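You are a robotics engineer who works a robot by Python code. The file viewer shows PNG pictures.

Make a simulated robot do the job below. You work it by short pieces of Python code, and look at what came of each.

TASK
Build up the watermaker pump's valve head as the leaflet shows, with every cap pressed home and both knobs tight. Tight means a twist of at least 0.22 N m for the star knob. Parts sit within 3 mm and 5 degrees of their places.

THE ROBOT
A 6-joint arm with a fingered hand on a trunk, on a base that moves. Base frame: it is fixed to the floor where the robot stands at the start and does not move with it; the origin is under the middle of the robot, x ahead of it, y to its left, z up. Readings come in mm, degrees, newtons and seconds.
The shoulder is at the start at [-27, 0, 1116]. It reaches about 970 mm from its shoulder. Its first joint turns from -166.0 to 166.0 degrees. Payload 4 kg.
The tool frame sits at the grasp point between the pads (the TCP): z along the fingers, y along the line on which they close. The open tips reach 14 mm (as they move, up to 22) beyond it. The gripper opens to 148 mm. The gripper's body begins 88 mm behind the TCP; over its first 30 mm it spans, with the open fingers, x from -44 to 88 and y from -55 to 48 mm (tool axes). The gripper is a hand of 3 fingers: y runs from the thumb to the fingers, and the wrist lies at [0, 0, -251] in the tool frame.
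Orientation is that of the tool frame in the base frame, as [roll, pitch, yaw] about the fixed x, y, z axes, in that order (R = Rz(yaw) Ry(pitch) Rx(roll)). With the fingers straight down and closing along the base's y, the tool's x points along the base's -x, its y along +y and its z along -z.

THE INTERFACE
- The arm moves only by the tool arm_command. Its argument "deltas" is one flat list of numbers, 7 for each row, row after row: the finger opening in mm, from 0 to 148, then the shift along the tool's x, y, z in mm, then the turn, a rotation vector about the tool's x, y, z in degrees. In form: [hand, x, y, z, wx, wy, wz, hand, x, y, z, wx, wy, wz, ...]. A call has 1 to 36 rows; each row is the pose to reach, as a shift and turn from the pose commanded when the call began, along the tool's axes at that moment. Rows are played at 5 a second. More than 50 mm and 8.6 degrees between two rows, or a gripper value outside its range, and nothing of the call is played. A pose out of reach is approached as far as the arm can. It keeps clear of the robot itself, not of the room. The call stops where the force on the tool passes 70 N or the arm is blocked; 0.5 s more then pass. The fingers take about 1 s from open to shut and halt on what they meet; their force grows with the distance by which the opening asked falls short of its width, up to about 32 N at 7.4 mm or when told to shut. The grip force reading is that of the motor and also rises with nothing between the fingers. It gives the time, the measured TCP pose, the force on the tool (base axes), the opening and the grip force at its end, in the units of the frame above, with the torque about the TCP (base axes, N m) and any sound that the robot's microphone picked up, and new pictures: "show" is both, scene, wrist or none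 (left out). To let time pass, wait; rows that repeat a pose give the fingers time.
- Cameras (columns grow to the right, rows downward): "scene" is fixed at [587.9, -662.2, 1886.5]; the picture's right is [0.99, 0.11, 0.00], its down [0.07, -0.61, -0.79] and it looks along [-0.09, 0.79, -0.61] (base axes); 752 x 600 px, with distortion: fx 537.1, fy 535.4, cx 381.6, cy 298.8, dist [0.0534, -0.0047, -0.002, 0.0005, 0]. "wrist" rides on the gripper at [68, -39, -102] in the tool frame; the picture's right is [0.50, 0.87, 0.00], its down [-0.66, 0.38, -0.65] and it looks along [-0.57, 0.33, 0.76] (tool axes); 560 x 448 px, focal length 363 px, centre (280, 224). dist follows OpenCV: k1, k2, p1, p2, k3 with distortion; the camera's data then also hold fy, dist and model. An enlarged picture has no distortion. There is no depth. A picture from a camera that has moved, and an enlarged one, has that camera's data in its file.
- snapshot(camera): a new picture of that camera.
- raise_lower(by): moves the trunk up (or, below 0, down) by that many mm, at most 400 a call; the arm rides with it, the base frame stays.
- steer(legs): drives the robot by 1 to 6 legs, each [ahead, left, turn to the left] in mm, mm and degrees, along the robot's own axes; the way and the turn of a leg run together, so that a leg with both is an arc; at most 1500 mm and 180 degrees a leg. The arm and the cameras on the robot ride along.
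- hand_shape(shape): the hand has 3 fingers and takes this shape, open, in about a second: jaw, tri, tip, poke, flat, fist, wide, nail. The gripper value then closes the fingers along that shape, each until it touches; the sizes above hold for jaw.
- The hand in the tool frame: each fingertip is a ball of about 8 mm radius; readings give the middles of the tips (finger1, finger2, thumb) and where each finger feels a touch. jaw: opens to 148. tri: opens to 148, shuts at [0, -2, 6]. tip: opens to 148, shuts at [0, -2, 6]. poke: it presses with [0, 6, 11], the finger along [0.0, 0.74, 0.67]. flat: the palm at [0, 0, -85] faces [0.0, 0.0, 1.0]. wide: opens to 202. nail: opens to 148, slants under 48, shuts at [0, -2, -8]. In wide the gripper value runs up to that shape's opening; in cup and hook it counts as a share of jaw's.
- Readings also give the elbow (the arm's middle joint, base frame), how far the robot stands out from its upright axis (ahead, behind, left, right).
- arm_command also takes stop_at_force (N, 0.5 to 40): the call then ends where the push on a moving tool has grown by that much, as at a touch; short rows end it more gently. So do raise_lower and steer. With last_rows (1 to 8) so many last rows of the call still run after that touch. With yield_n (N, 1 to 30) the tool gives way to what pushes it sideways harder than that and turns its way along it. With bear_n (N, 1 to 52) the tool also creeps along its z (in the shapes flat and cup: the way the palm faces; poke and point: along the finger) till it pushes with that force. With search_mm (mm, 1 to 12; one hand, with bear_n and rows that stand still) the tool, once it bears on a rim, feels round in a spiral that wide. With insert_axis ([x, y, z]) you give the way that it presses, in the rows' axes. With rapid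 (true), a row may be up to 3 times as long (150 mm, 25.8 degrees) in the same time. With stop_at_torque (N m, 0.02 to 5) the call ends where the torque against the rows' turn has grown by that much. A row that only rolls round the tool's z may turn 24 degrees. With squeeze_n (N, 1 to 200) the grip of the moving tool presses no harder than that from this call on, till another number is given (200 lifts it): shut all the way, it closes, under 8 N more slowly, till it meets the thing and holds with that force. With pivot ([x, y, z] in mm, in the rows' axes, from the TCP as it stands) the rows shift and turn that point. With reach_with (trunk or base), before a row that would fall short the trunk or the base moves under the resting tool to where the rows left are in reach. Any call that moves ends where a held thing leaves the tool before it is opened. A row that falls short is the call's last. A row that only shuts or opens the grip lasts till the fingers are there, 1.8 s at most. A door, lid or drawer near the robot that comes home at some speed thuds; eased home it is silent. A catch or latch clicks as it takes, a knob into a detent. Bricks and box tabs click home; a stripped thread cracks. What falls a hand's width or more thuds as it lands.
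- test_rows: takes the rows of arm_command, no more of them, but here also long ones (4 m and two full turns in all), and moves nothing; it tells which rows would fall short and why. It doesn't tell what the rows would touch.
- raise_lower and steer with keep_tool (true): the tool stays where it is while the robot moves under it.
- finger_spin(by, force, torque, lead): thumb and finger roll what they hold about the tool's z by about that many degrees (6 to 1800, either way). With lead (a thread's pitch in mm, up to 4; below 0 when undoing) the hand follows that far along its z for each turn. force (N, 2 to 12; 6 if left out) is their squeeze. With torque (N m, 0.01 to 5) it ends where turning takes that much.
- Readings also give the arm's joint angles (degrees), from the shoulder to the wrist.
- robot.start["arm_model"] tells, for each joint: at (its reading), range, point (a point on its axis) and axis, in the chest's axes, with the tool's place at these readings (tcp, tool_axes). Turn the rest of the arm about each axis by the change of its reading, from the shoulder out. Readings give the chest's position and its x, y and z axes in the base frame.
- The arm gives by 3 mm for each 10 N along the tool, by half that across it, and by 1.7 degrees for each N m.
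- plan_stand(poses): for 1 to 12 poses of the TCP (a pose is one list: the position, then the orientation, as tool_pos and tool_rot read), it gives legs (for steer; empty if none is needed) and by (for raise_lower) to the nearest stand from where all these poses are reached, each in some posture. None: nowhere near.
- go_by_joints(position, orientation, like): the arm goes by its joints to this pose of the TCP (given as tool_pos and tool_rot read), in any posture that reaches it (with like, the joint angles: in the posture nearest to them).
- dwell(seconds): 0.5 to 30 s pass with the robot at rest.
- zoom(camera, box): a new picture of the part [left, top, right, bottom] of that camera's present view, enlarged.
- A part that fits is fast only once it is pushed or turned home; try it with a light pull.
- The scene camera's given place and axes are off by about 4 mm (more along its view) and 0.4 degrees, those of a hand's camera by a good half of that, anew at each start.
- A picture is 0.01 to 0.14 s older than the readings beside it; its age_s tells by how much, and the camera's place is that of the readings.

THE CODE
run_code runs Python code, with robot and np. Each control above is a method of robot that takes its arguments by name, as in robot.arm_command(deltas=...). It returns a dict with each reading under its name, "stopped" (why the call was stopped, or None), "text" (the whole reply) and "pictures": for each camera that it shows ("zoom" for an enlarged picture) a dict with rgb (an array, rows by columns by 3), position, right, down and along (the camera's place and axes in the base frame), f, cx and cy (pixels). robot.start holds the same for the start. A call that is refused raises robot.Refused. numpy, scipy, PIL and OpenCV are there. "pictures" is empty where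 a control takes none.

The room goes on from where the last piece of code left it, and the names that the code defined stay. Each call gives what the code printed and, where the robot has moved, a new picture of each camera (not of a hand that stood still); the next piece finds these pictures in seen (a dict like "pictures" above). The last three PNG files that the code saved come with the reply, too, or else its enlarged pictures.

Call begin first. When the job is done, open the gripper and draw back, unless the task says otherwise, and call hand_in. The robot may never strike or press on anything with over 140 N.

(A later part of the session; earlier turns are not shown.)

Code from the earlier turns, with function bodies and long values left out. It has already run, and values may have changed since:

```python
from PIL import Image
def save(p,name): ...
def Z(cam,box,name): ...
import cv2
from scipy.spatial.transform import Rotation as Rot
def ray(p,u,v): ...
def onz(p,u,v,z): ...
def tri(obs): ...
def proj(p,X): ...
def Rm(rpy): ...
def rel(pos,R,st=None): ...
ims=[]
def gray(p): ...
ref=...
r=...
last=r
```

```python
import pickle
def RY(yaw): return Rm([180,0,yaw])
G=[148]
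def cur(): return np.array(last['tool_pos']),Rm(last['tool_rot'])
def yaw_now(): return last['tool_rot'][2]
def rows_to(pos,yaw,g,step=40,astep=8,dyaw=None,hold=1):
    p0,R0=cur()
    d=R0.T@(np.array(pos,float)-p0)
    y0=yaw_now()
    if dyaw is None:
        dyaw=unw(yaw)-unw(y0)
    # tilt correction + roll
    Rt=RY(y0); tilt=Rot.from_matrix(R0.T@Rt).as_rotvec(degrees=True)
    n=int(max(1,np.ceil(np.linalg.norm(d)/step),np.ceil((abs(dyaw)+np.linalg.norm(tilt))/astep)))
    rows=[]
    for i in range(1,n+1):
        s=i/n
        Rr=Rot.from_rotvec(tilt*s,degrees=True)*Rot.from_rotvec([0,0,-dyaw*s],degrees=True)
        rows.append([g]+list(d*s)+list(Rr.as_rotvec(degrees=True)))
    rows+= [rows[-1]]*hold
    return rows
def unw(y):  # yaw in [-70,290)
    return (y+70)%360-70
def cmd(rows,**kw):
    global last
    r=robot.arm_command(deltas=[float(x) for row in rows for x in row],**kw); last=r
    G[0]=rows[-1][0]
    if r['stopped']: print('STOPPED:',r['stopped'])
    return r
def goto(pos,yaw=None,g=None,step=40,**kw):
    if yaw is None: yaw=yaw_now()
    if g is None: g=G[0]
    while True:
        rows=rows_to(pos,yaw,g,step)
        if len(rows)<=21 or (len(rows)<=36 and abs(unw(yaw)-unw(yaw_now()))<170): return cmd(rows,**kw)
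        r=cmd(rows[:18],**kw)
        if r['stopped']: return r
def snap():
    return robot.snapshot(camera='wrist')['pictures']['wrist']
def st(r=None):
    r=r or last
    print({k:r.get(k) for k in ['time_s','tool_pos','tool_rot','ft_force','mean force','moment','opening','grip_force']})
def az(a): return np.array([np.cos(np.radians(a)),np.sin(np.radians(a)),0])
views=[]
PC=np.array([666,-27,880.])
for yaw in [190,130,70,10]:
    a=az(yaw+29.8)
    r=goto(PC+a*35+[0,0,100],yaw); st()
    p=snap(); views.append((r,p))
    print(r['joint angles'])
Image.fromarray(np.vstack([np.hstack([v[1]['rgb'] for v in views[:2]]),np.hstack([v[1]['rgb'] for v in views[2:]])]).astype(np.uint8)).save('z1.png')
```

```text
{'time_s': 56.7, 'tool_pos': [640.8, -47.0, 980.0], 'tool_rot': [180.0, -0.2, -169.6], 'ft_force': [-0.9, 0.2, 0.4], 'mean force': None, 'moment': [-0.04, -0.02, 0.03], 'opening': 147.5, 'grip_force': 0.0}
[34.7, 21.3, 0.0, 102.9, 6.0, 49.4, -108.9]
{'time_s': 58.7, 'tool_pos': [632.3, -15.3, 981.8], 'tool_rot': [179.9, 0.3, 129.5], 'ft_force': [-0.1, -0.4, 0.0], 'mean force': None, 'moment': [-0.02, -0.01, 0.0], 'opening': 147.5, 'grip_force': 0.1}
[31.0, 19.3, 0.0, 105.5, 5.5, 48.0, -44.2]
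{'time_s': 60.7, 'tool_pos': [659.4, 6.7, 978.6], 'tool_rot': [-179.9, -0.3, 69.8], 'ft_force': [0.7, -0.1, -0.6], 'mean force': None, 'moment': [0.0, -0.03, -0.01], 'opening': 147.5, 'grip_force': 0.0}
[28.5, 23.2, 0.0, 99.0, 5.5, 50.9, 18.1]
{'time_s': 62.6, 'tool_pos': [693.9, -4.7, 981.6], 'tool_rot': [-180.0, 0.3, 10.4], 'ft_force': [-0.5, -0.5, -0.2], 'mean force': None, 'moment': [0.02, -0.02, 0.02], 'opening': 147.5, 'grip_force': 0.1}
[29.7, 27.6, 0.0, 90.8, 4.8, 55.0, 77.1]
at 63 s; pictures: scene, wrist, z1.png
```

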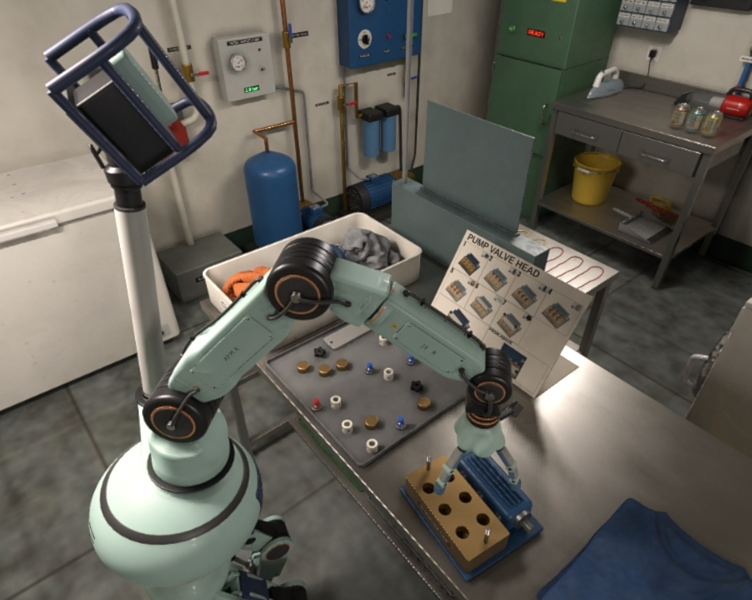

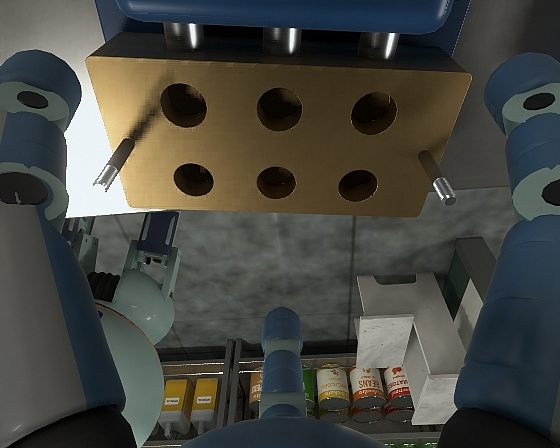

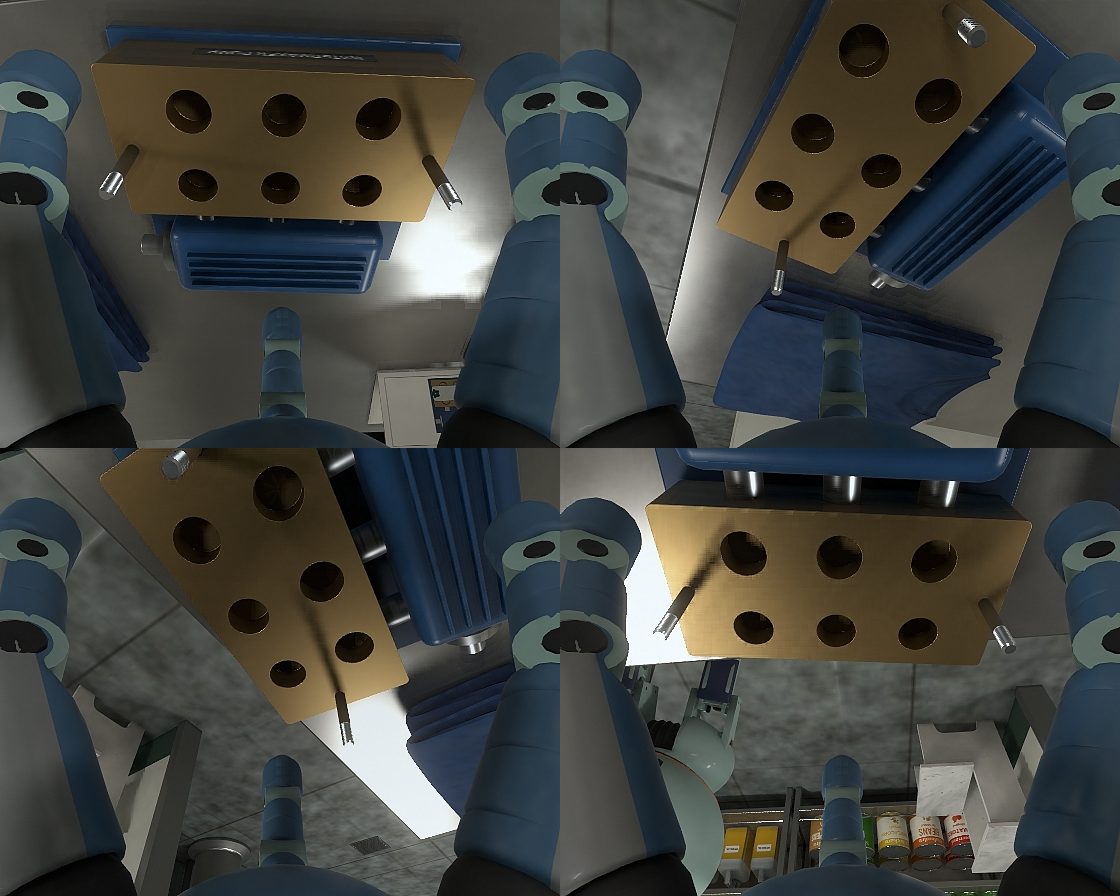

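```python
from scipy.ndimage import map_coordinates, gaussian_filter, gaussian_filter1d
from scipy.optimize import least_squares
def edge_pts(img,uv,cen,rng=6,sign=1,thr=3):
    # search along outward direction for the strongest step
    out=[];ok=[]
    t=np.arange(-rng,rng+.01,0.25)
    for q,c in zip(uv,np.broadcast_to(cen,uv.shape)):
        n=q-c;n=n/np.linalg.norm(n)
        P=q[None]+t[:,None]*n[None]
        if P.min()<1 or P[:,0].max()>img.shape[1]-2 or P[:,1].max()>img.shape[0]-2: out.append(q);ok.append(False);continue
        v=map_coordinates(img,[P[:,1],P[:,0]],order=1)
        dv=gaussian_filter1d(v,2.5,order=1)*4
        dv=dv*sign if sign else np.abs(dv)
        i=int(np.argmax(dv))
        out.append(P[i]);ok.append(dv[i]>thr and 1<i<len(t)-2)
    return np.array(out),np.array(ok)
def circ(c,r,n=48):
    a=np.linspace(0,2*np.pi,n,endpoint=False)
    return np.array(c)[None]+r*np.stack([np.cos(a),np.sin(a),0*a],1)
def backp(p,uv,z):
    x=(uv[:,0]-p['cx'])/p['f'];y=(uv[:,1]-p['cy'])/p['f']
    d=np.array(p['along'])[None]+x[:,None]*np.array(p['right'])[None]+y[:,None]*np.array(p['down'])[None]
    o=np.array(p['position']);return o[None]+d*((z-o[2])/d[:,2])[:,None]
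clicks=[{'F3':(188,111),'F2':(284,114),'F1':(378,118),'B3':(198,185),'B2':(280,188),'B1':(362,190)},
{'F1':(303,51),'F2':(252,133),'F3':(213,195),'B1':(378,100),'B2':(321,171),'B3':(277,225)},
{'F1':(197,92),'F2':(248,168),'F3':(288,226),'B1':(278,45),'B2':(322,133),'B3':(354,199)},
{'B1':(183,105),'B2':(279,109),'B3':(374,113),'F1':(193,180),'F2':(276,183),'F3':(358,186)}]
for k in clicks[0]:
    print(k,*tri([(views[i][1],*clicks[i][k]) for i in range(4)]))
for r,p in views:
    R=Rm(r['tool_rot']);print(R.T@(p['position']-np.array(r['tool_pos'])),R.T@p['right'],R.T@p['down'],R.T@p['along'])
```

```text
F3 [681.51 -83.39 884.04] [1.78, 0.58, 1.17, 1.41]
F2 [647.86 -40.46 884.07] [1.92, 0.73, 1.0, 1.32]
F1 [614.65   2.41 884.24] [1.84, 0.7, 1.28, 0.99]
B3 [721.29 -51.96 884.32] [1.94, 0.35, 0.68, 1.42]
B2 [688.04  -9.13 884.24] [1.7, 0.43, 0.93, 1.21]
B1 [654.29  33.66 883.83] [1.88, 0.63, 1.23, 1.17]
[  67.94  -39.75 -101.86] [ 0.5   0.87 -0.  ] [-0.66  0.38 -0.65] [-0.57  0.33  0.76]
[  66.72  -39.9  -101.32] [ 0.5   0.87 -0.  ] [-0.66  0.38 -0.65] [-0.57  0.33  0.76]
[  68.18  -37.   -102.48] [0.5  0.87 0.  ] [-0.65  0.38 -0.65] [-0.57  0.33  0.76]
[  68.85  -37.9  -102.06] [0.5  0.87 0.  ] [-0.66  0.38 -0.65] [-0.57  0.33  0.76]
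at 63 s; pictures: none, as the robot has not moved
```

```python
HK=['F1','F2','F3','B1','B2','B3']
def holes(b):
    cx,cy,cz,th,du,dv=b[:6]
    U=az(th);V=az(th+90);c=np.array([cx,cy,cz])
    return {k:c+U*du*(int(k[1])-2)+V*dv*(0.5 if k[0]=='B' else -0.5) for k in HK}
# nominal mount
C_R=np.array([0.5,0.866025,0]);
C_A=np.array([-0.5658,0.3277,0.7566]);C_A/=np.linalg.norm(C_A)
C_R=C_R-C_A*(C_R@C_A);C_R/=np.linalg.norm(C_R);C_D=np.cross(C_A,C_R)
CM=np.stack([C_R,C_D,C_A],1); CT=np.array([68,-39,-102.])
def corr(p,m,e=np.zeros(6)):
    Rc=np.stack([p['right'],p['down'],p['along']],1)
    u,_,vt=np.linalg.svd(Rc);Rc=u@vt
    Rt=Rc@CM.T
    q=dict(p)
    R2=Rot.from_rotvec(e[3:],degrees=True).as_matrix()@Rc@Rot.from_rotvec(m[3:6],degrees=True).as_matrix()
    q['position']=np.array(p['position'])+Rt@m[:3]+e[:3]
    q['right'],q['down'],q['along']=R2.T
    return q
E=[]
for i,(r,p) in enumerate(views):
    g=np.log(gray(p)+8)*50;d={}
    for k in HK:
        c=onz(p,*clicks[i][k],884.)
        uv=proj(p,circ(c,12));e,ok=edge_pts(g,uv,proj(p,c),rng=4,thr=3)
        d[k]=e[ok]
    E.append(d)
def res(x):
    b=x[:7];m=x[7:13];H=holes(b);out=[]
    for i,(r,p) in enumerate(views):
        e=x[13+6*i:19+6*i];q=corr(p,m,e)
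        for k in HK:
            P=backp(q,E[i][k],b[2]);out.append((np.linalg.norm(P-H[k],axis=1)-b[6])/0.4)
        out.append(e[:3]/0.5);out.append(e[3:]/0.05)
    out.append(m[:3]/2.);out.append(m[3:]/0.25)
    return np.concatenate(out)
x0=np.r_[668,-25,884,-52,54,50,12,np.zeros(6+6*len(views))]
s=least_squares(res,x0,loss='soft_l1');x=s.x
print(x[:7],x[7:13]);print(x[13:].reshape(-1,6));print(np.std(s.fun)*0.4)
BL=x[:7].copy();MT=x[7:13].copy();HO=holes(BL);print(HO)
def draw(p,curves,scale=2,col=(0,255,0),pts=None):
    im=cv2.resize(np.asarray(p['rgb']).astype(np.uint8),None,fx=scale,fy=scale,interpolation=cv2.INTER_CUBIC)
    for c in curves:
        for q in (proj(p,c)+0.5)*scale-0.5: cv2.circle(im,(int(round(q[0])),int(round(q[1]))),0,col,-1)
    if pts is not None:
        for q in (np.array(pts)+0.5)*scale-0.5: cv2.circle(im,(int(round(q[0])),int(round(q[1]))),1,(255,0,255),-1)
    return im
Image.fromarray(draw(corr(views[0][1],MT,x[13:19]),[circ(HO[k],BL[6]) for k in HK])).save('z1.png')
```

```text
[667.44 -26.18 964.25 -52.1   32.31  29.99   7.65] [-39.74  21.82   0.12  -0.04   0.05   0.03]
[[-0.01 -0.97  0.33 -0.01 -0.01 -0.03]
 [ 1.03  0.51 -0.24  0.   -0.    0.01]
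 [-0.02  0.3   0.53  0.    0.01  0.05]
 [-0.8  -0.18 -0.8  -0.01 -0.01 -0.02]]
0.2898944330817978
{'F1': array([635.76,  -9.9 , 964.25]), 'F2': array([655.61, -35.39, 964.25]), 'F3': array([675.46, -60.89, 964.25]), 'B1': array([659.42,   8.53, 964.25]), 'B2': array([679.27, -16.97, 964.25]), 'B3': array([699.12, -42.47, 964.25])}
at 63 s; pictures: z1.png
```

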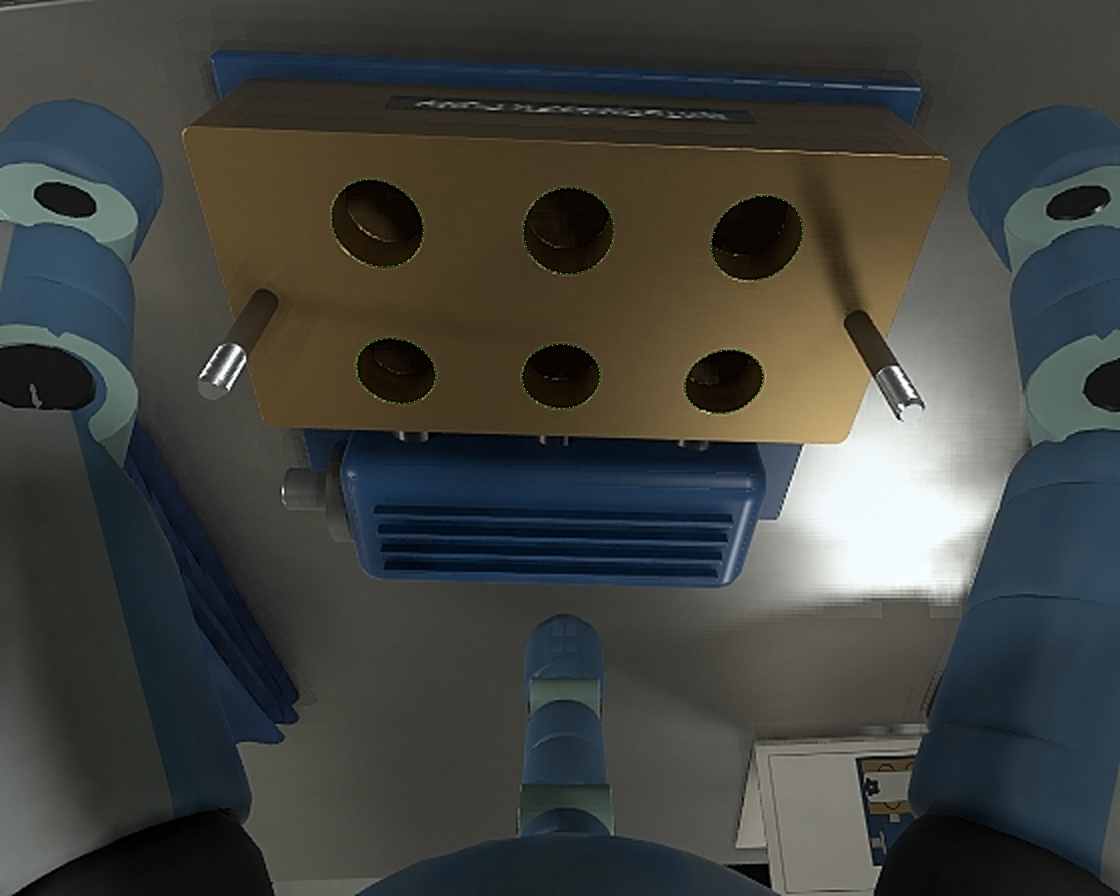

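```python
PC=np.array([668,-25,884.]);U=az(-52.1);V=az(37.9)
for yaw,off in [(70,[0,0,170]),(130,az(160)*80+[0,0,130]),(190,az(220)*100+[0,0,170]),(190,az(220)*10+U*30+[0,0,80]),(190,az(220)*40-U*30+[0,0,75]),(190,az(220)*0+[0,0,160]),(250,az(280)*50+[0,0,100])]:
    r=goto(PC+off,yaw); p=snap(); views.append((r,p))
HO=holes([668,-25,884,-52.1,54.3,50.5])
def measure_holes(p,HO,rad=12.8,rng=5,keys=HK):
    g=np.log(gray(p)+8)*50;d={}
    for k in keys:
        uv=proj(p,circ(HO[k],rad));e,ok=edge_pts(g,uv,proj(p,HO[k]),rng=rng,thr=3)
        d[k]=e[ok] if ok.sum()>30 else e[:0]
    return d
def res(x):
    b=x[:7];m=x[7:13];H=holes(b);out=[]
    for i,(r,p) in enumerate(views):
        e=x[13+6*i:19+6*i];q=corr(p,m,e)
        sc=200/(q['position'][2]-b[2])
        for k in HK:
            P=backp(q,E[i][k],b[2]);out.append((np.linalg.norm(P-H[k],axis=1)-b[6])*sc/0.5)
        out.append(e[:3]/0.5);out.append(e[3:]/0.05)
    out.append(m[:3]/2.);out.append(m[3:]/0.25)
    return np.concatenate(out)
E=[measure_holes(p,HO,rng=7) for r,p in views]
x=np.r_[668,-25,884,-52,54,50,12.8,np.zeros(6+6*len(views))]
for it in range(2):
    s=least_squares(res,x,loss='soft_l1');x=s.x
    BL=x[:7].copy();MT=x[7:13].copy();HO=holes(BL)
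    E=[measure_holes(corr(p,MT,x[13+6*i:19+6*i]),HO,BL[6],rng=2.5) for i,(r,p) in enumerate(views)]
s=least_squares(res,x,loss='soft_l1');x=s.x;BL=x[:7].copy();MT=x[7:13].copy();HO=holes(BL)
print(x[:7],x[7:13]);print(x[13:].reshape(-1,6));print(np.std(s.fun)*0.5);print(HO)
XB=x.copy()
for i,(r,p) in enumerate(views):
    q=corr(p,MT,x[13+6*i:19+6*i]);R=np.stack([p['right'],p['down'],p['along']],1)@CM.T
    print(q['position']-R@(CT+MT[:3])-r['tool_pos'], Rot.from_matrix(Rm(r['tool_rot']).T@R).as_rotvec(degrees=True))
```

```text
[667.76 -24.73 876.58 -52.08  56.35  52.32  13.34] [ 3.83 -3.54  0.1  -0.05  0.02  0.02]
[[ 0.58  0.14  0.17  0.   -0.02 -0.04]
 [-0.13  0.26  0.26 -0.   -0.    0.02]
 [-0.14  0.19 -0.08  0.01  0.01  0.08]
 [-0.18  0.02 -0.22 -0.01 -0.02 -0.  ]
 [ 0.53 -0.16 -0.19 -0.   -0.02 -0.01]
 [ 0.39 -0.11  0.06 -0.01 -0.02  0.04]
 [-0.38 -0.35  0.09 -0.01  0.01 -0.01]
 [-0.01 -0.56 -0.24 -0.02  0.   -0.02]
 [-0.12  0.77  0.93  0.04 -0.   -0.09]
 [-0.76 -0.45 -0.34 -0.02  0.02 -0.01]
 [ 0.26  0.32 -0.03  0.01 -0.01  0.04]]
0.1591837100562556
{'F1': array([612.49,   3.65, 876.58]), 'F2': array([647.12, -40.81, 876.58]), 'F3': array([681.75, -85.26, 876.58]), 'B1': array([653.76,  35.8 , 876.58]), 'B2': array([688.39,  -8.65, 876.58]), 'B3': array([723.03, -53.11, 876.58])}
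[ 0.71 -0.76 -0.1 ] [0.05 0.08 0.07]
[ 0.13 -1.13 -0.36] [-0.11  0.02 -0.01]
[ 1.46 -0.25  0.3 ] [ 0.2  -0.03 -0.  ]
[ 0.69 -0.83 -0.11] [ 0.02 -0.06  0.07]
[-0.79 -0.68  1.76] [-0.02 -0.12  0.08]
[ 0.17  0.51 -0.23] [ 0.04 -0.09  0.07]
[ 0.74 -1.11 -0.07] [ 0.14 -0.02 -0.09]
[-0.12 -0.36 -0.67] [0.08 0.03 0.02]
[ 0.71  0.26 -1.37] [ 0.12  0.1  -0.17]
[ 1.51 -0.56  0.39] [-0.02  0.03 -0.04]
[ 1.24 -0.18 -0.73] [-0.05 -0.06  0.06]
at 74 s; pictures: scene, wrist
```

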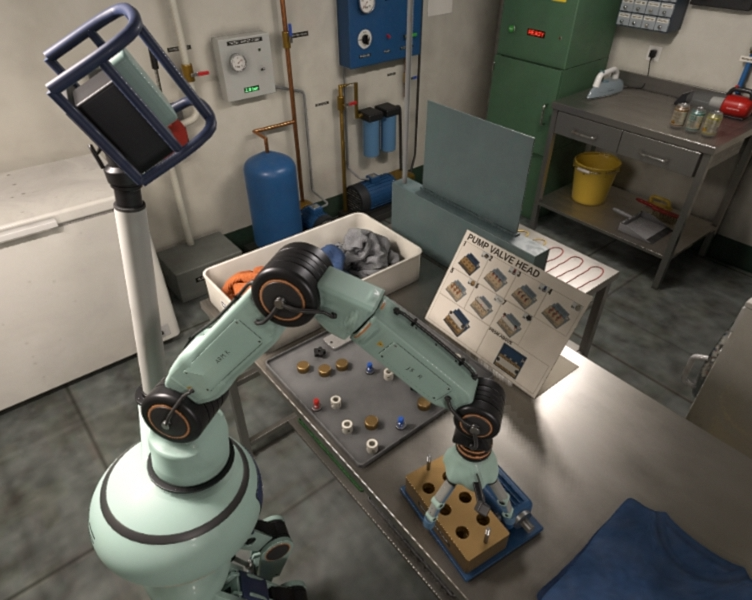

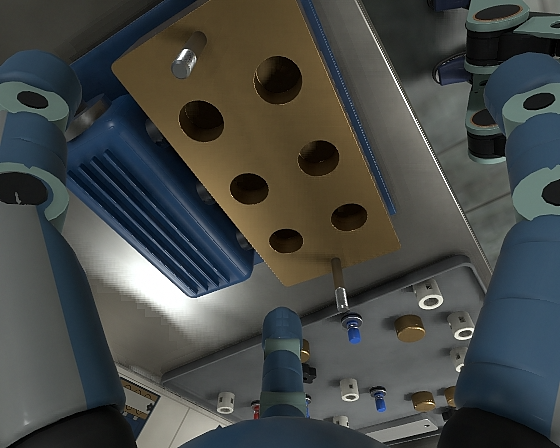

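```python
def tcp_of(p):
    Rc=np.stack([p['right'],p['down'],p['along']],1);R=Rc@CM.T
    return np.array(p['position'])-R@CT
def look():
    p=snap();q=corr(p,MT);q['tcp']=tcp_of(p);q['raw']=p;return q
def mosaic(ims,name,cols=2):
    ims=[np.asarray(i['rgb'] if isinstance(i,dict) else i).astype(np.uint8) for i in ims]
    while len(ims)%cols: ims.append(ims[0]*0)
    Image.fromarray(np.vstack([np.hstack(ims[i:i+cols]) for i in range(0,len(ims),cols)])).save(name)
TV=[]
goto([640,0,1010],190)
for pos in [(450,160,960),(350,260,960),(300,370,960),(380,450,960),(480,350,960),(560,260,960),(440,260,1030),(360,360,1030)]:
    goto(pos,190);TV.append(look())
mosaic(TV[:4],'z1.png');mosaic(TV[4:],'z2.png')
```

```text
at 87 s; pictures: scene, wrist, z1.png, z2.png
```

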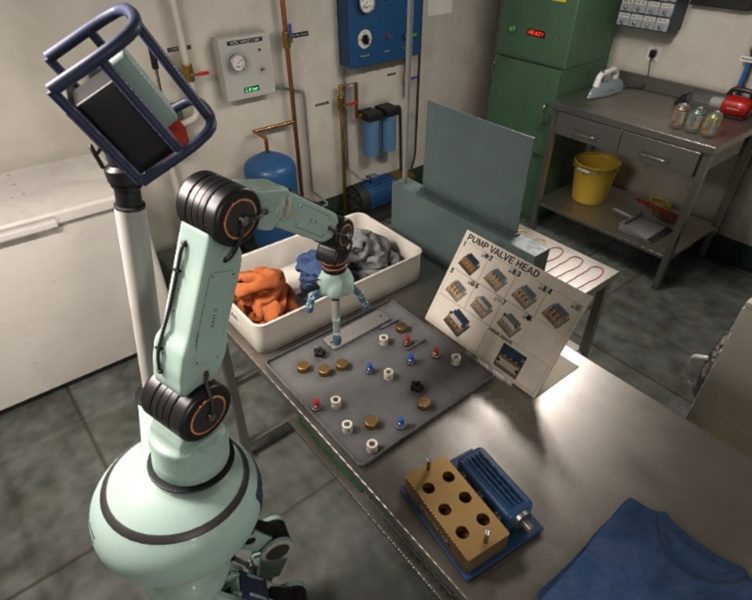

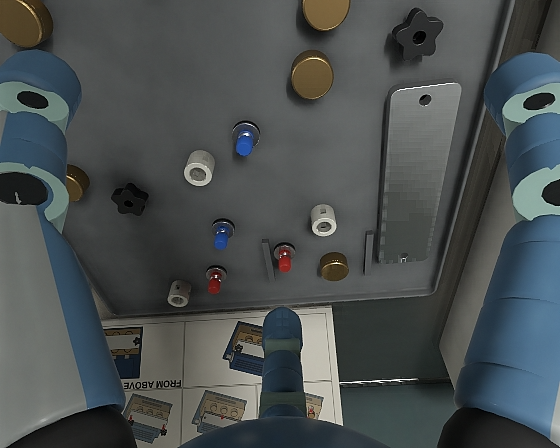

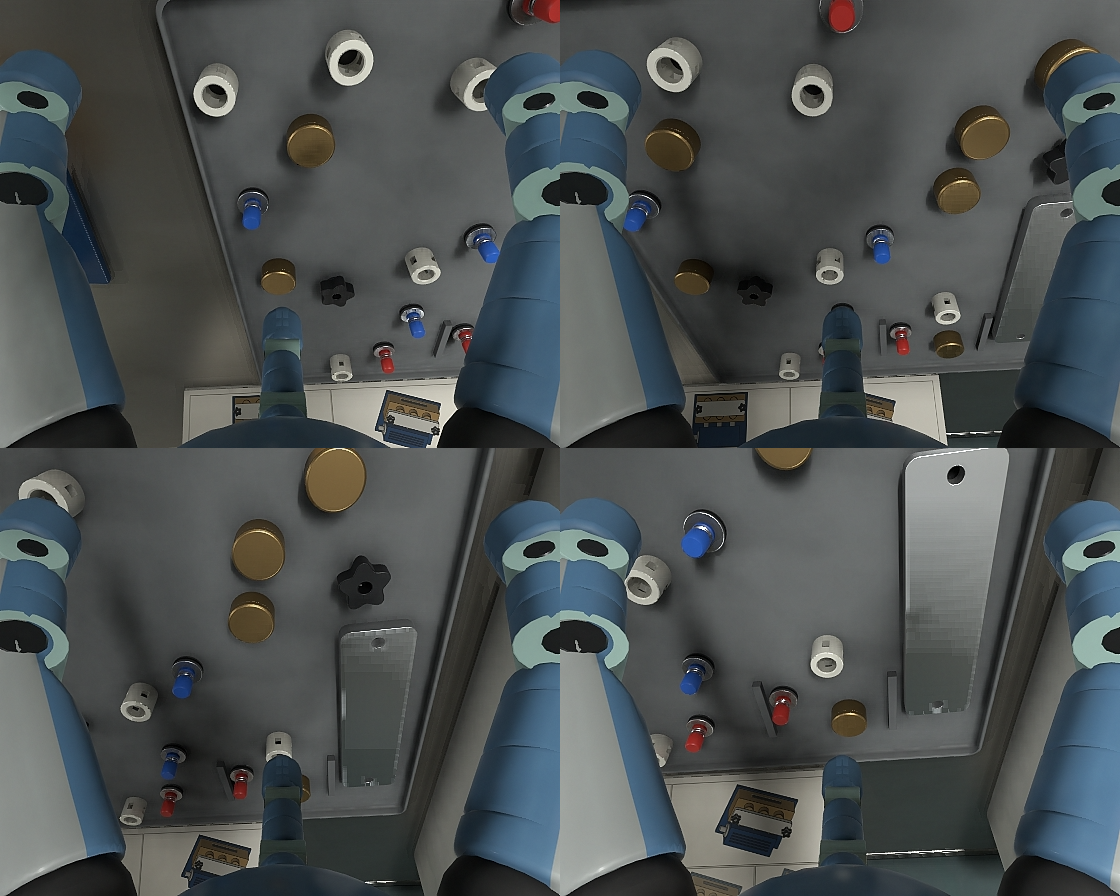

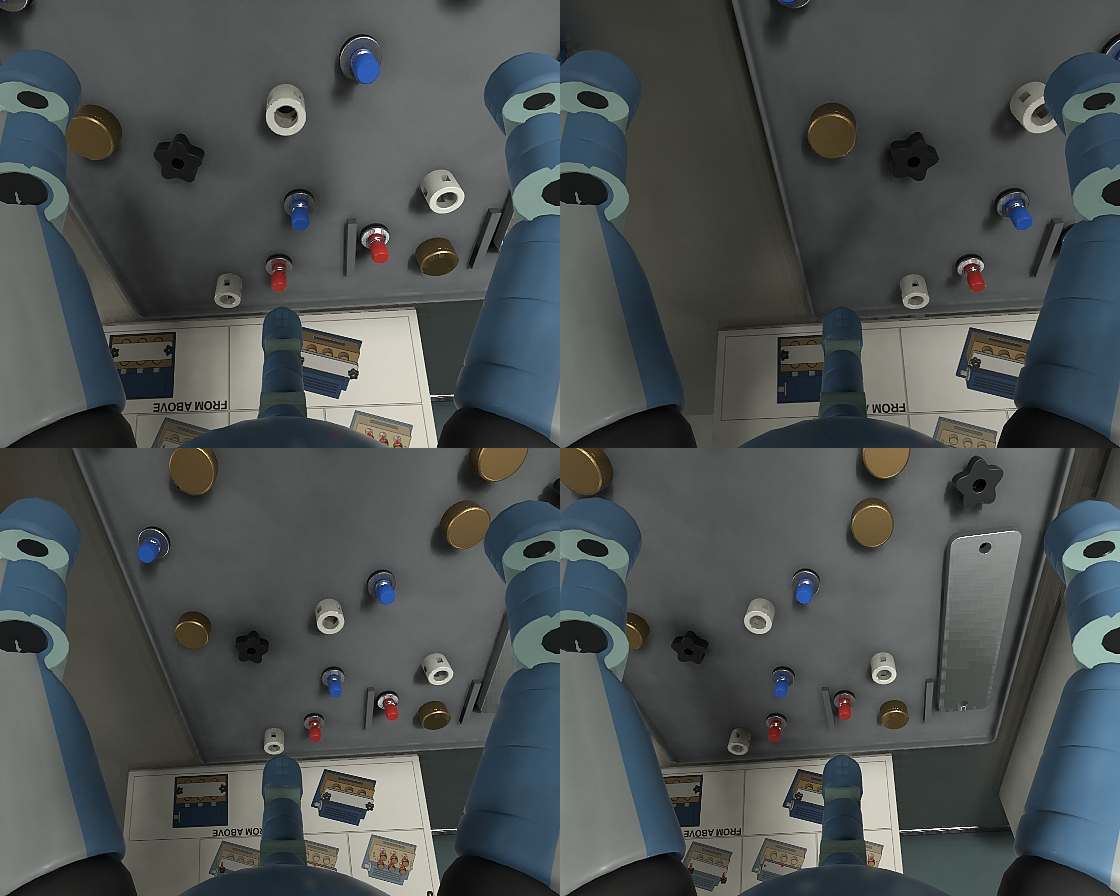

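```python
ob={
'blue1':[(0,252,222),(1,76,223),(6,147,103)],
'blue2':[(1,322,256),(2,183,241),(3,135,95),(4,367,71),(6,386,149),(7,244,149)],
'blue3':[(0,418,331),(3,130,239),(4,300,224),(5,464,224),(7,221,243)],
'red1':[(3,222,268),(4,380,257),(7,285,266),(6,392,266)],
'red2':[(3,134,296),(4,279,284),(5,418,285),(7,214,287)],
'cage1':[(0,214,94),(6,0,0)][:1],
'cage2':[(0,351,63),(1,109,71)],
'cage3':[(1,252,96)],
'cage4':[(4,286,117),(6,332,173),(7,198,174),(1,270,273)],
'cage5':[(4,446,198),(3,267,215),(7,323,227),(6,439,226)],
'cage6':[(4,228,297),(5,355,297),(7,177,299)],
'cap1':[(0,311,145),(1,109,150),(6,191,24)],
'cap2':[(0,278,281),(5,272,135),(6,192,185)],
'cap3':[(1,399,196),(2,251,174),(7,312,77),(6,466,79)],
'cap4':[(1,425,137),(2,258,106)],
'cap5':[(2,338,33)],
'cap6':[(4,438,262),(3,290,275),(7,334,270)],
'knob1':[(2,365,141),(7,420,37)],
'knob2':[(4,178,163),(5,355,163),(7,128,202)],
'barh1':[(2,378,196),(3,395,26),(7,425,99)],
'barh2':[(3,376,262),(7,404,259)],
}
PT={}
for k,o in ob.items():
    if len(o)>1:
        X,e=tri([(TV[i],u,v) for i,u,v in o]);PT[k]=X;print(k,X,e)
```

```text
blue1 [537.47 203.48 848.21] [2.06, 2.07, 2.18]
blue2 [438.37 382.17 846.86] [0.35, 0.94, 1.63, 0.83, 1.48, 0.95]
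blue3 [547.24 430.18 849.34] [0.65, 0.34, 1.08, 1.64, 1.33]
red1 [533.64 509.27 844.93] [1.03, 1.88, 0.52, 0.51]
red2 [614.48 464.96 848.85] [0.71, 1.0, 1.05, 1.17]
cage2 [409.13 177.15 843.37] [0.33, 0.33]
cage4 [490.78 366.28 840.96] [0.34, 0.52, 0.65, 0.56]
cage5 [463.37 503.21 840.34] [1.32, 0.63, 1.13, 1.23]
cage6 [669.58 443.9  842.18] [0.58, 0.93, 0.78]
cap1 [466.7  198.65 835.57] [1.12, 0.89, 1.55]
cap2 [589.44 273.03 838.5 ] [0.36, 0.47, 0.17]
cap3 [359.25 390.2  834.35] [1.26, 0.39, 0.86, 1.31]
cap4 [314.78 362.58 836.89] [0.24, 0.24]
cap6 [510.73 568.89 833.27] [0.61, 0.5, 1.0]
knob1 [286.01 427.35 845.39] [0.38, 0.38]
knob2 [566.63 330.35 840.51] [0.19, 1.21, 1.37]
barh1 [312.3  474.47 835.78] [0.69, 0.61, 1.08]
barh2 [435.11 598.36 852.4 ] [0.64, 0.64]
at 87 s; pictures: none, as the robot has not moved
```

```python
def zoomw(X,half=45,q=None):
    q=q or look()
    u,v=proj(q,X);h=half*0.8
    l=int(np.clip(u-half,0,560-2*half));t=int(np.clip(v-h,0,448-2*h))
    z=robot.zoom(camera='wrist',box=[l,t,int(l+2*half),int(t+2*h)])['pictures']['zoom']
    zz=corr(z,MT);zz['tcp']=tcp_of(z);zz['raw']=z;return zz
goto([360,440,930],190)
qb=look();zb1=zoomw([312,474,830],70,qb);zb2=zoomw([440,600,830],60,qb);zc=zoomw(PT['cage5']-[0,0,10],47,qb);zr=zoomw(PT['red1']-[0,0,12],47,qb)
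mosaic([zb1,zb2,zc,zr],'z1.png')
goto([540,270,930],190)
qc=look();za=zoomw(PT['cap2']-[0,0,8],55,qc);zk=zoomw(PT['knob2']-[0,0,8],55,qc);zl=zoomw(PT['blue3']-[0,0,12],47,qc);zm=zoomw(PT['red2']-[0,0,12],47,qc)
mosaic([za,zk,zl,zm],'z2.png')
```

```text
at 90 s; pictures: scene, wrist, z1.png, z2.png
```

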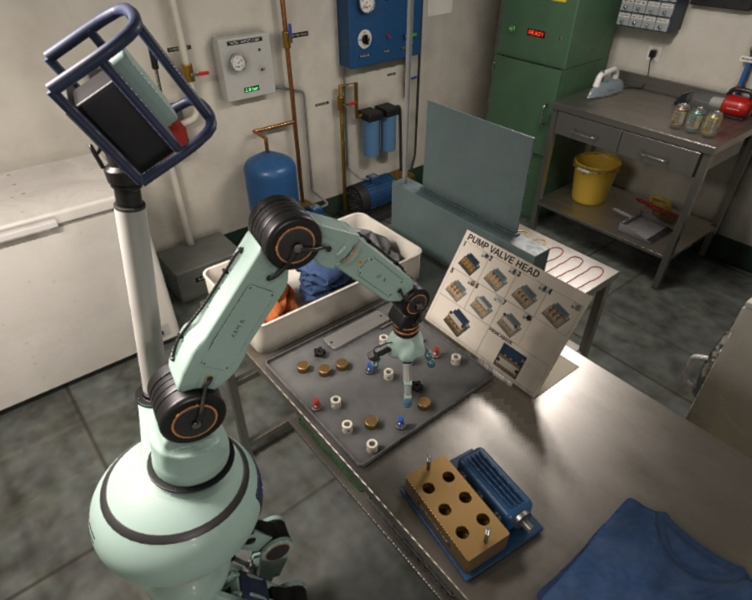

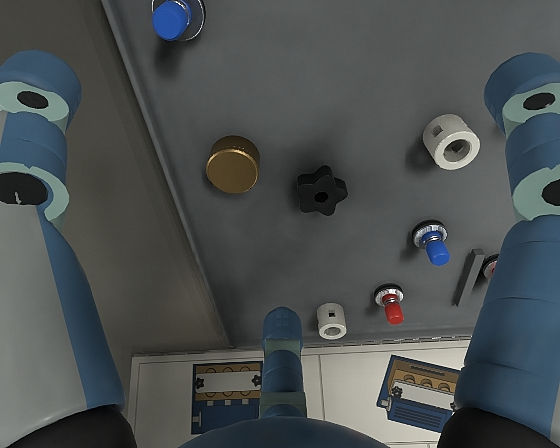

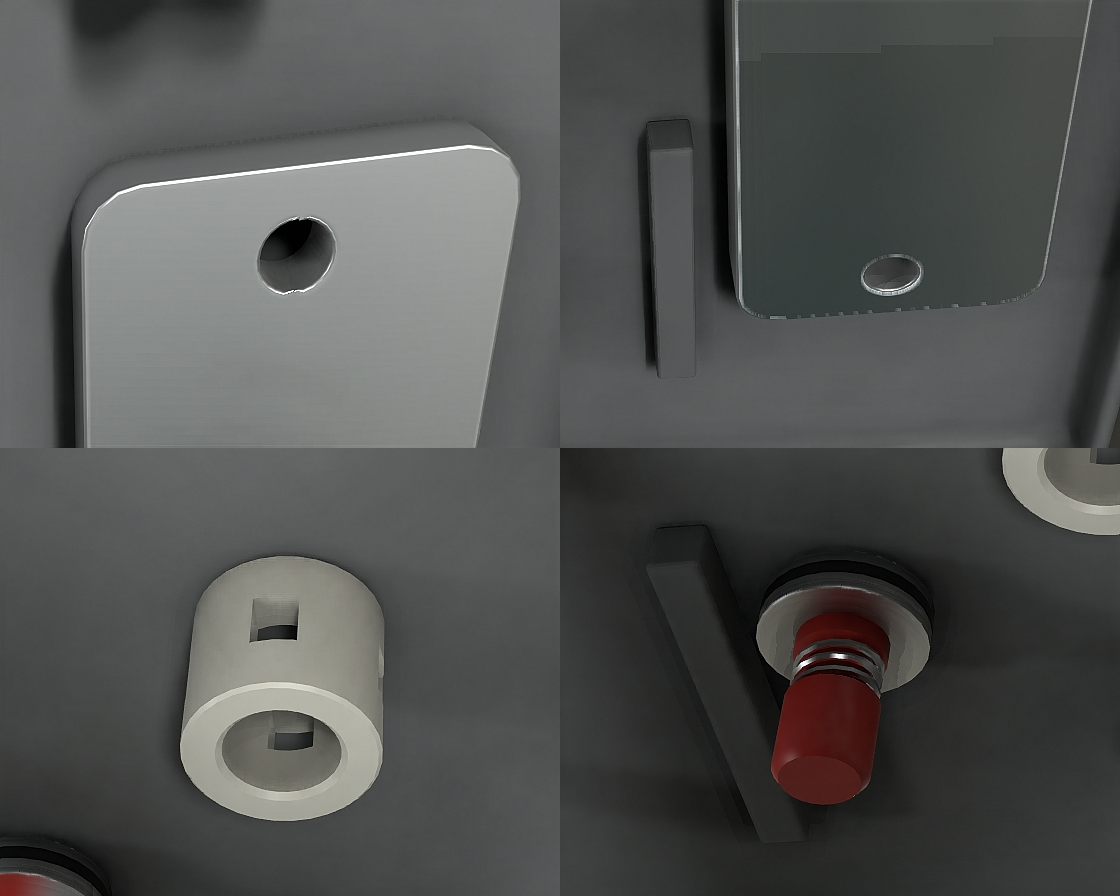

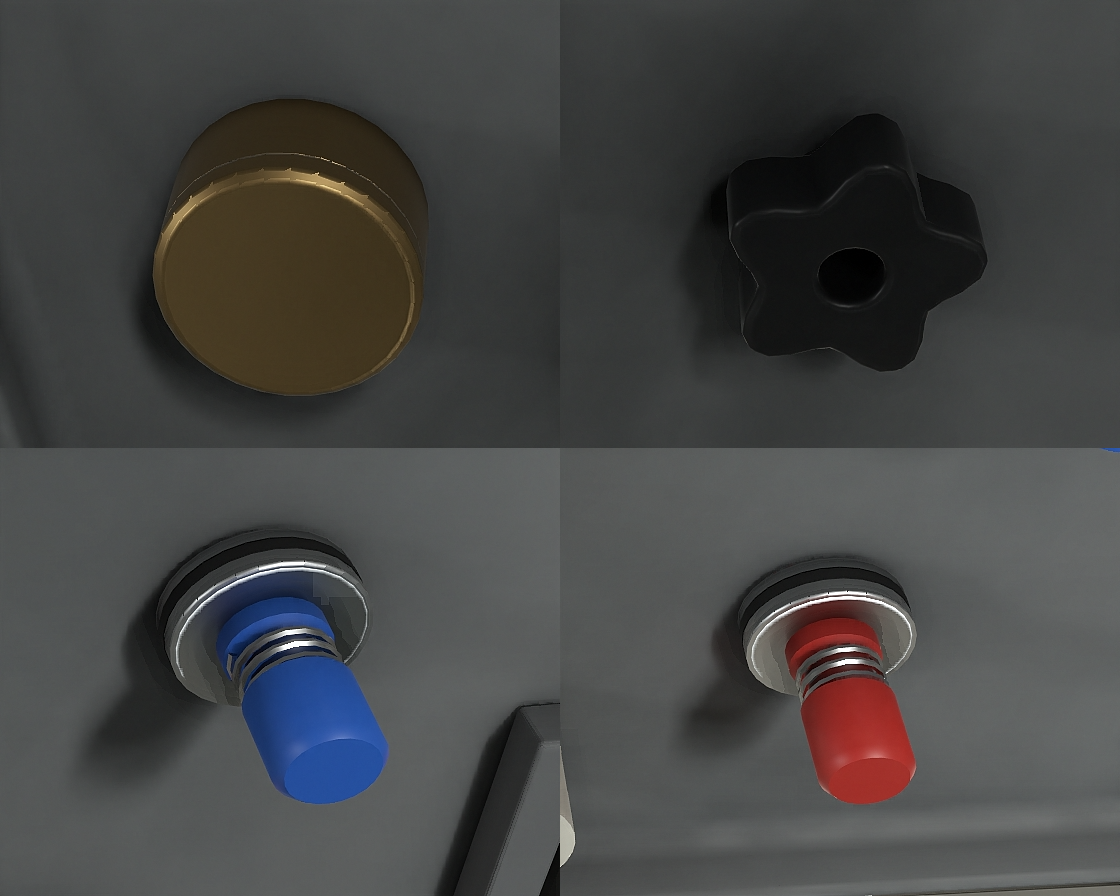

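```python
goto([580,350,930],70)
qd=look();za2=zoomw(PT['cap2']-[0,0,8],55,qd);zk2=zoomw(PT['knob2']-[0,0,8],55,qd)
goto([520,470,930],30)
qe=look();zc2=zoomw(PT['cage5']-[0,0,10],55,qe);zl2=zoomw(PT['blue3']-[0,0,12],55,qe)
mosaic([za2,zk2,zc2,zl2],'z1.png')
goto([390,560,930],70)
qf=look();zb3=zoomw([312,474,830],70,qf);zb4=zoomw([440,600,830],70,qf)
mosaic([zb3,zb4],'z2.png')
```

```text
at 97 s; pictures: scene, wrist, z1.png, z2.png
```

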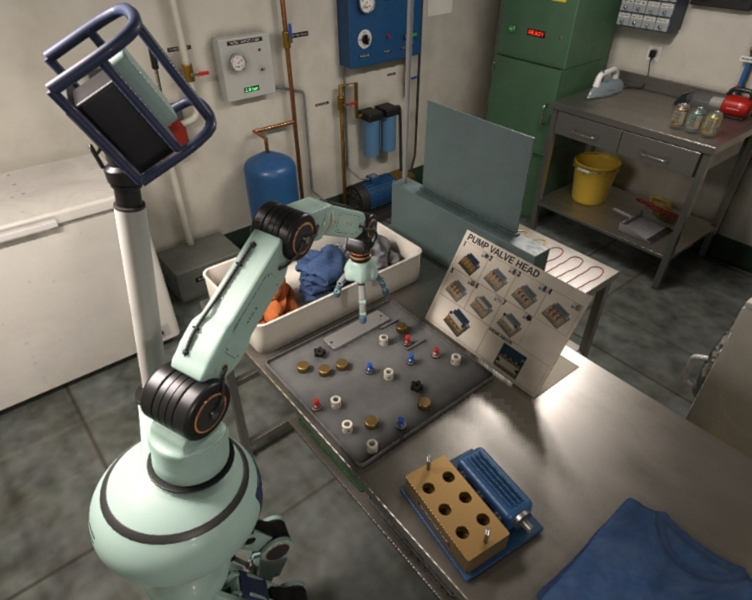

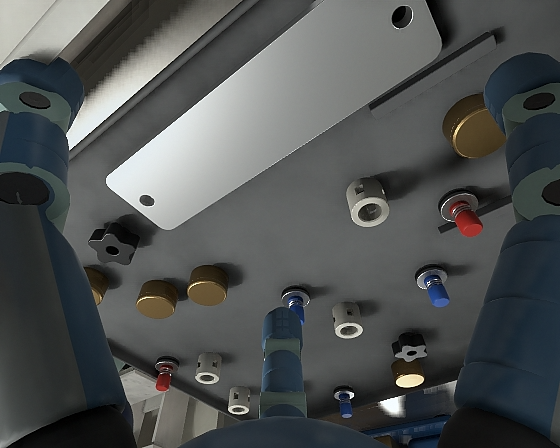

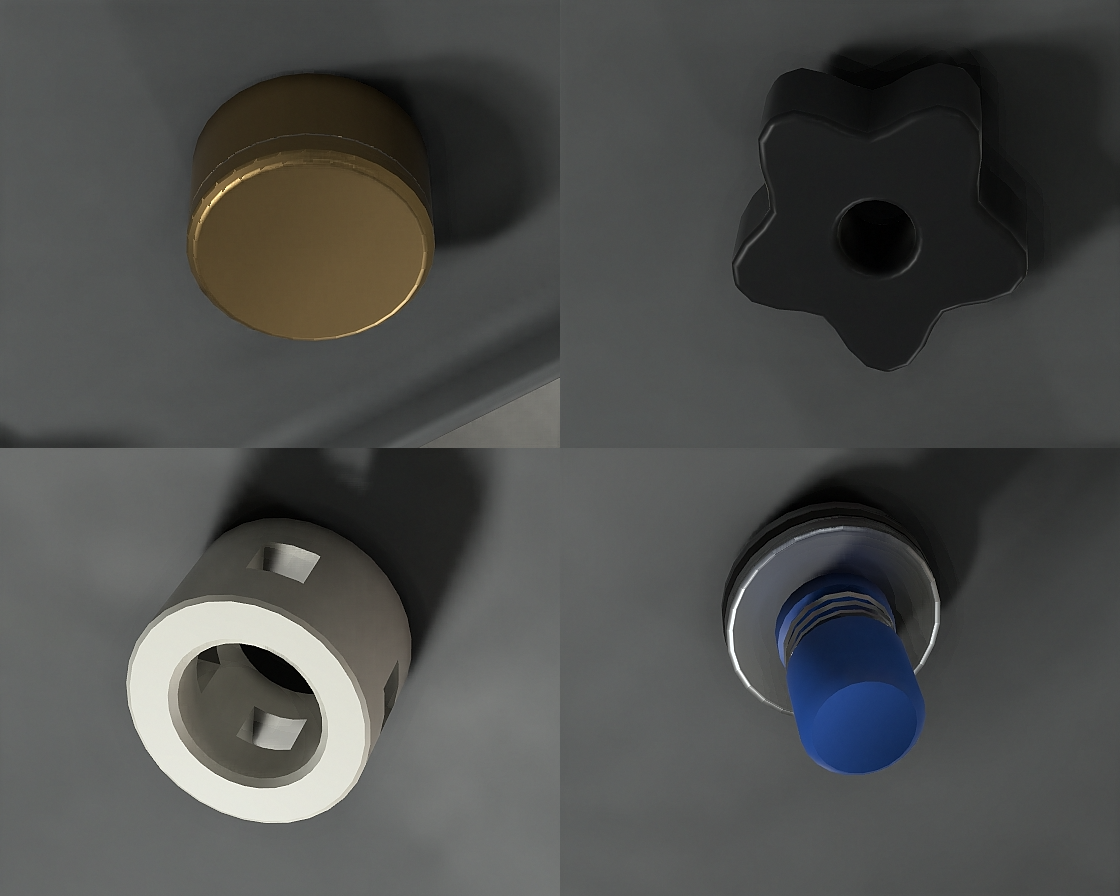

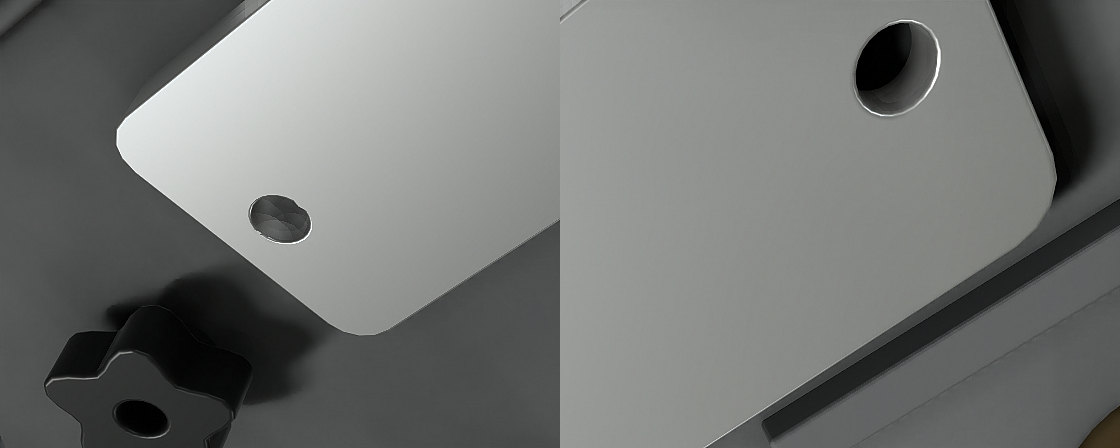

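```python
def rad_at(p,X,pts): return [round(float(np.linalg.norm((onz(p,u,v,X[2])-X)[:2])),2) for u,v in pts]
def z_near(p,X,r,u,v):
    # z at which the ray meets the cylinder of radius r about X (near side)
    o,d=ray(p,u,v);a=d[:2]@d[:2];oc=(o-X)[:2];b=2*oc@d[:2];c=oc@oc-r*r
    t=(-b-np.sqrt(max(0,b*b-4*a*c)))/(2*a);return round(float(o[2]+t*d[2]),2)
X,e=tri([(za,287,286),(za2,311,249)]);print('cap',X,e,rad_at(za,X-[0,0,1],[(153,275),(422,290)]),rad_at(za2,X-[0,0,1],[(187,250),(435,245)]),z_near(za,X,16,297,98),z_near(za2,X,16,307,73))
X,e=tri([(zk,292,277),(zk2,318,237)]);print('knob',X,e,rad_at(zk2,X,[(276,237),(360,237),(330,370),(174,275),(466,280),(205,125),(412,112),(312,137),(416,205),(212,212)]),z_near(zk2,X,17,385,64))
X,e=tri([(zc,281,304),(zc2,247,264)]);print('cage',X,e,rad_at(zc,X,[(181,300),(383,300),(222,305),(342,305)]),z_near(zc,X,12.4,290,108),z_near(zc2,X,12.4,300,73))
X,e=tri([(zl,331,323),(zl2,305,279)]);print('valve',X,e,rad_at(zl,X-[0,0,2],[(271,310),(387,305)]),z_near(zl,X,12.4,255,82),z_near(zl2,X,12.4,262,55))
Y,e=tri([(zl,266,191),(zl2,274,174)]);print('disc',Y,e,rad_at(zl2,Y,[(167,180),(381,170)]),z_near(zl2,X,6.3,285,167),z_near(zl,X,6.3,290,208))
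H1,e=tri([(zb1,297,255),(zb3,280,219)]);print('barh1',H1,e,rad_at(zb1,H1,[(259,258),(335,252)]),rad_at(zb1,H1,[(84,300),(500,300),(290,166)]))
H2,e=tri([(zb2,332,274),(zb4,338,68)]);print('barh2',H2,e,np.linalg.norm(H1-H2))
print(onz(zb1,84,400,H1[2]),onz(zb1,483,400,H1[2]),onz(zb1,290,166,H1[2]),[onz(zb1,285,137,z) for z in (818,820,822,824)])
```

```text
cap [592.62 276.22 837.72] [0.66, 0.66] [16.35, 17.47] [16.5, 17.45] 817.72 819.83
knob [569.98 333.28 838.72] [0.8, 0.8] [4.17, 5.46, 18.14, 17.06, 18.59, 17.08, 18.44, 11.56, 12.34, 11.49] 826.86
cage [463.49 504.27 843.01] [0.24, 0.24] [12.92, 12.76, 7.75, 7.51] 819.54 819.53
valve [547.95 431.95 852.33] [0.45, 0.45] [6.46, 7.7] 820.73 821.35
disc [548.33 432.14 828.15] [0.2, 0.2] [12.59, 12.95] 838.01 838.0
barh1 [312.6  477.67 832.47] [0.17, 0.17] [5.24, 4.92] [29.02, 29.8, 11.91]
barh2 [440.92 614.24 833.42] [0.26, 0.26] 187.4002593829236
[345.87 470.61 832.47] [308.73 514.82 832.47] [306.01 467.75 832.47] [array([304.68, 470.2 , 818.  ]), array([304.6, 469.4, 820. ]), array([304.53, 468.6 , 822.  ]), array([304.46, 467.81, 824.  ])]
at 97 s; pictures: none, as the robot has not moved
```

```python
goto([480,380,1000],190)
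goto([660,20,1000],190)
goto(HO['B2']+az(220)*10+[0,0,75],190)
q=look();zh=zoomw(HO['B2'],50,q);zh2=zoomw(HO['F2'],60,q)
ST={'S1':np.array(BL[:3])-U*93.7,'S2':np.array(BL[:3])+U*93.7}
zs1=zoomw(ST['S1']+[0,0,30],70,q);zs2=zoomw(ST['S2']+[0,0,30],70,q)
def bright(p,gm=0.55): return (255*(np.asarray(p['rgb'])/255.)**gm).astype(np.uint8)
def draw2(p,curves,gm=0.6,**k):
    q=dict(p);q['rgb']=bright(p,gm);return draw(q,curves,scale=1,**k)
mosaic([draw2(zh,[circ(HO['B2']-[0,0,d],BL[6]) for d in (0,20)]),draw2(zh2,[circ(HO['F2']-[0,0,d],BL[6]) for d in (0,20)]),draw2(zs1,[circ(ST['S1']+[0,0,d],4) for d in (0,48)]),draw2(zs2,[circ(ST['S2']+[0,0,d],4) for d in (0,48)])],'z1.png')
```

```text
at 104 s; pictures: scene, wrist, z1.png
```

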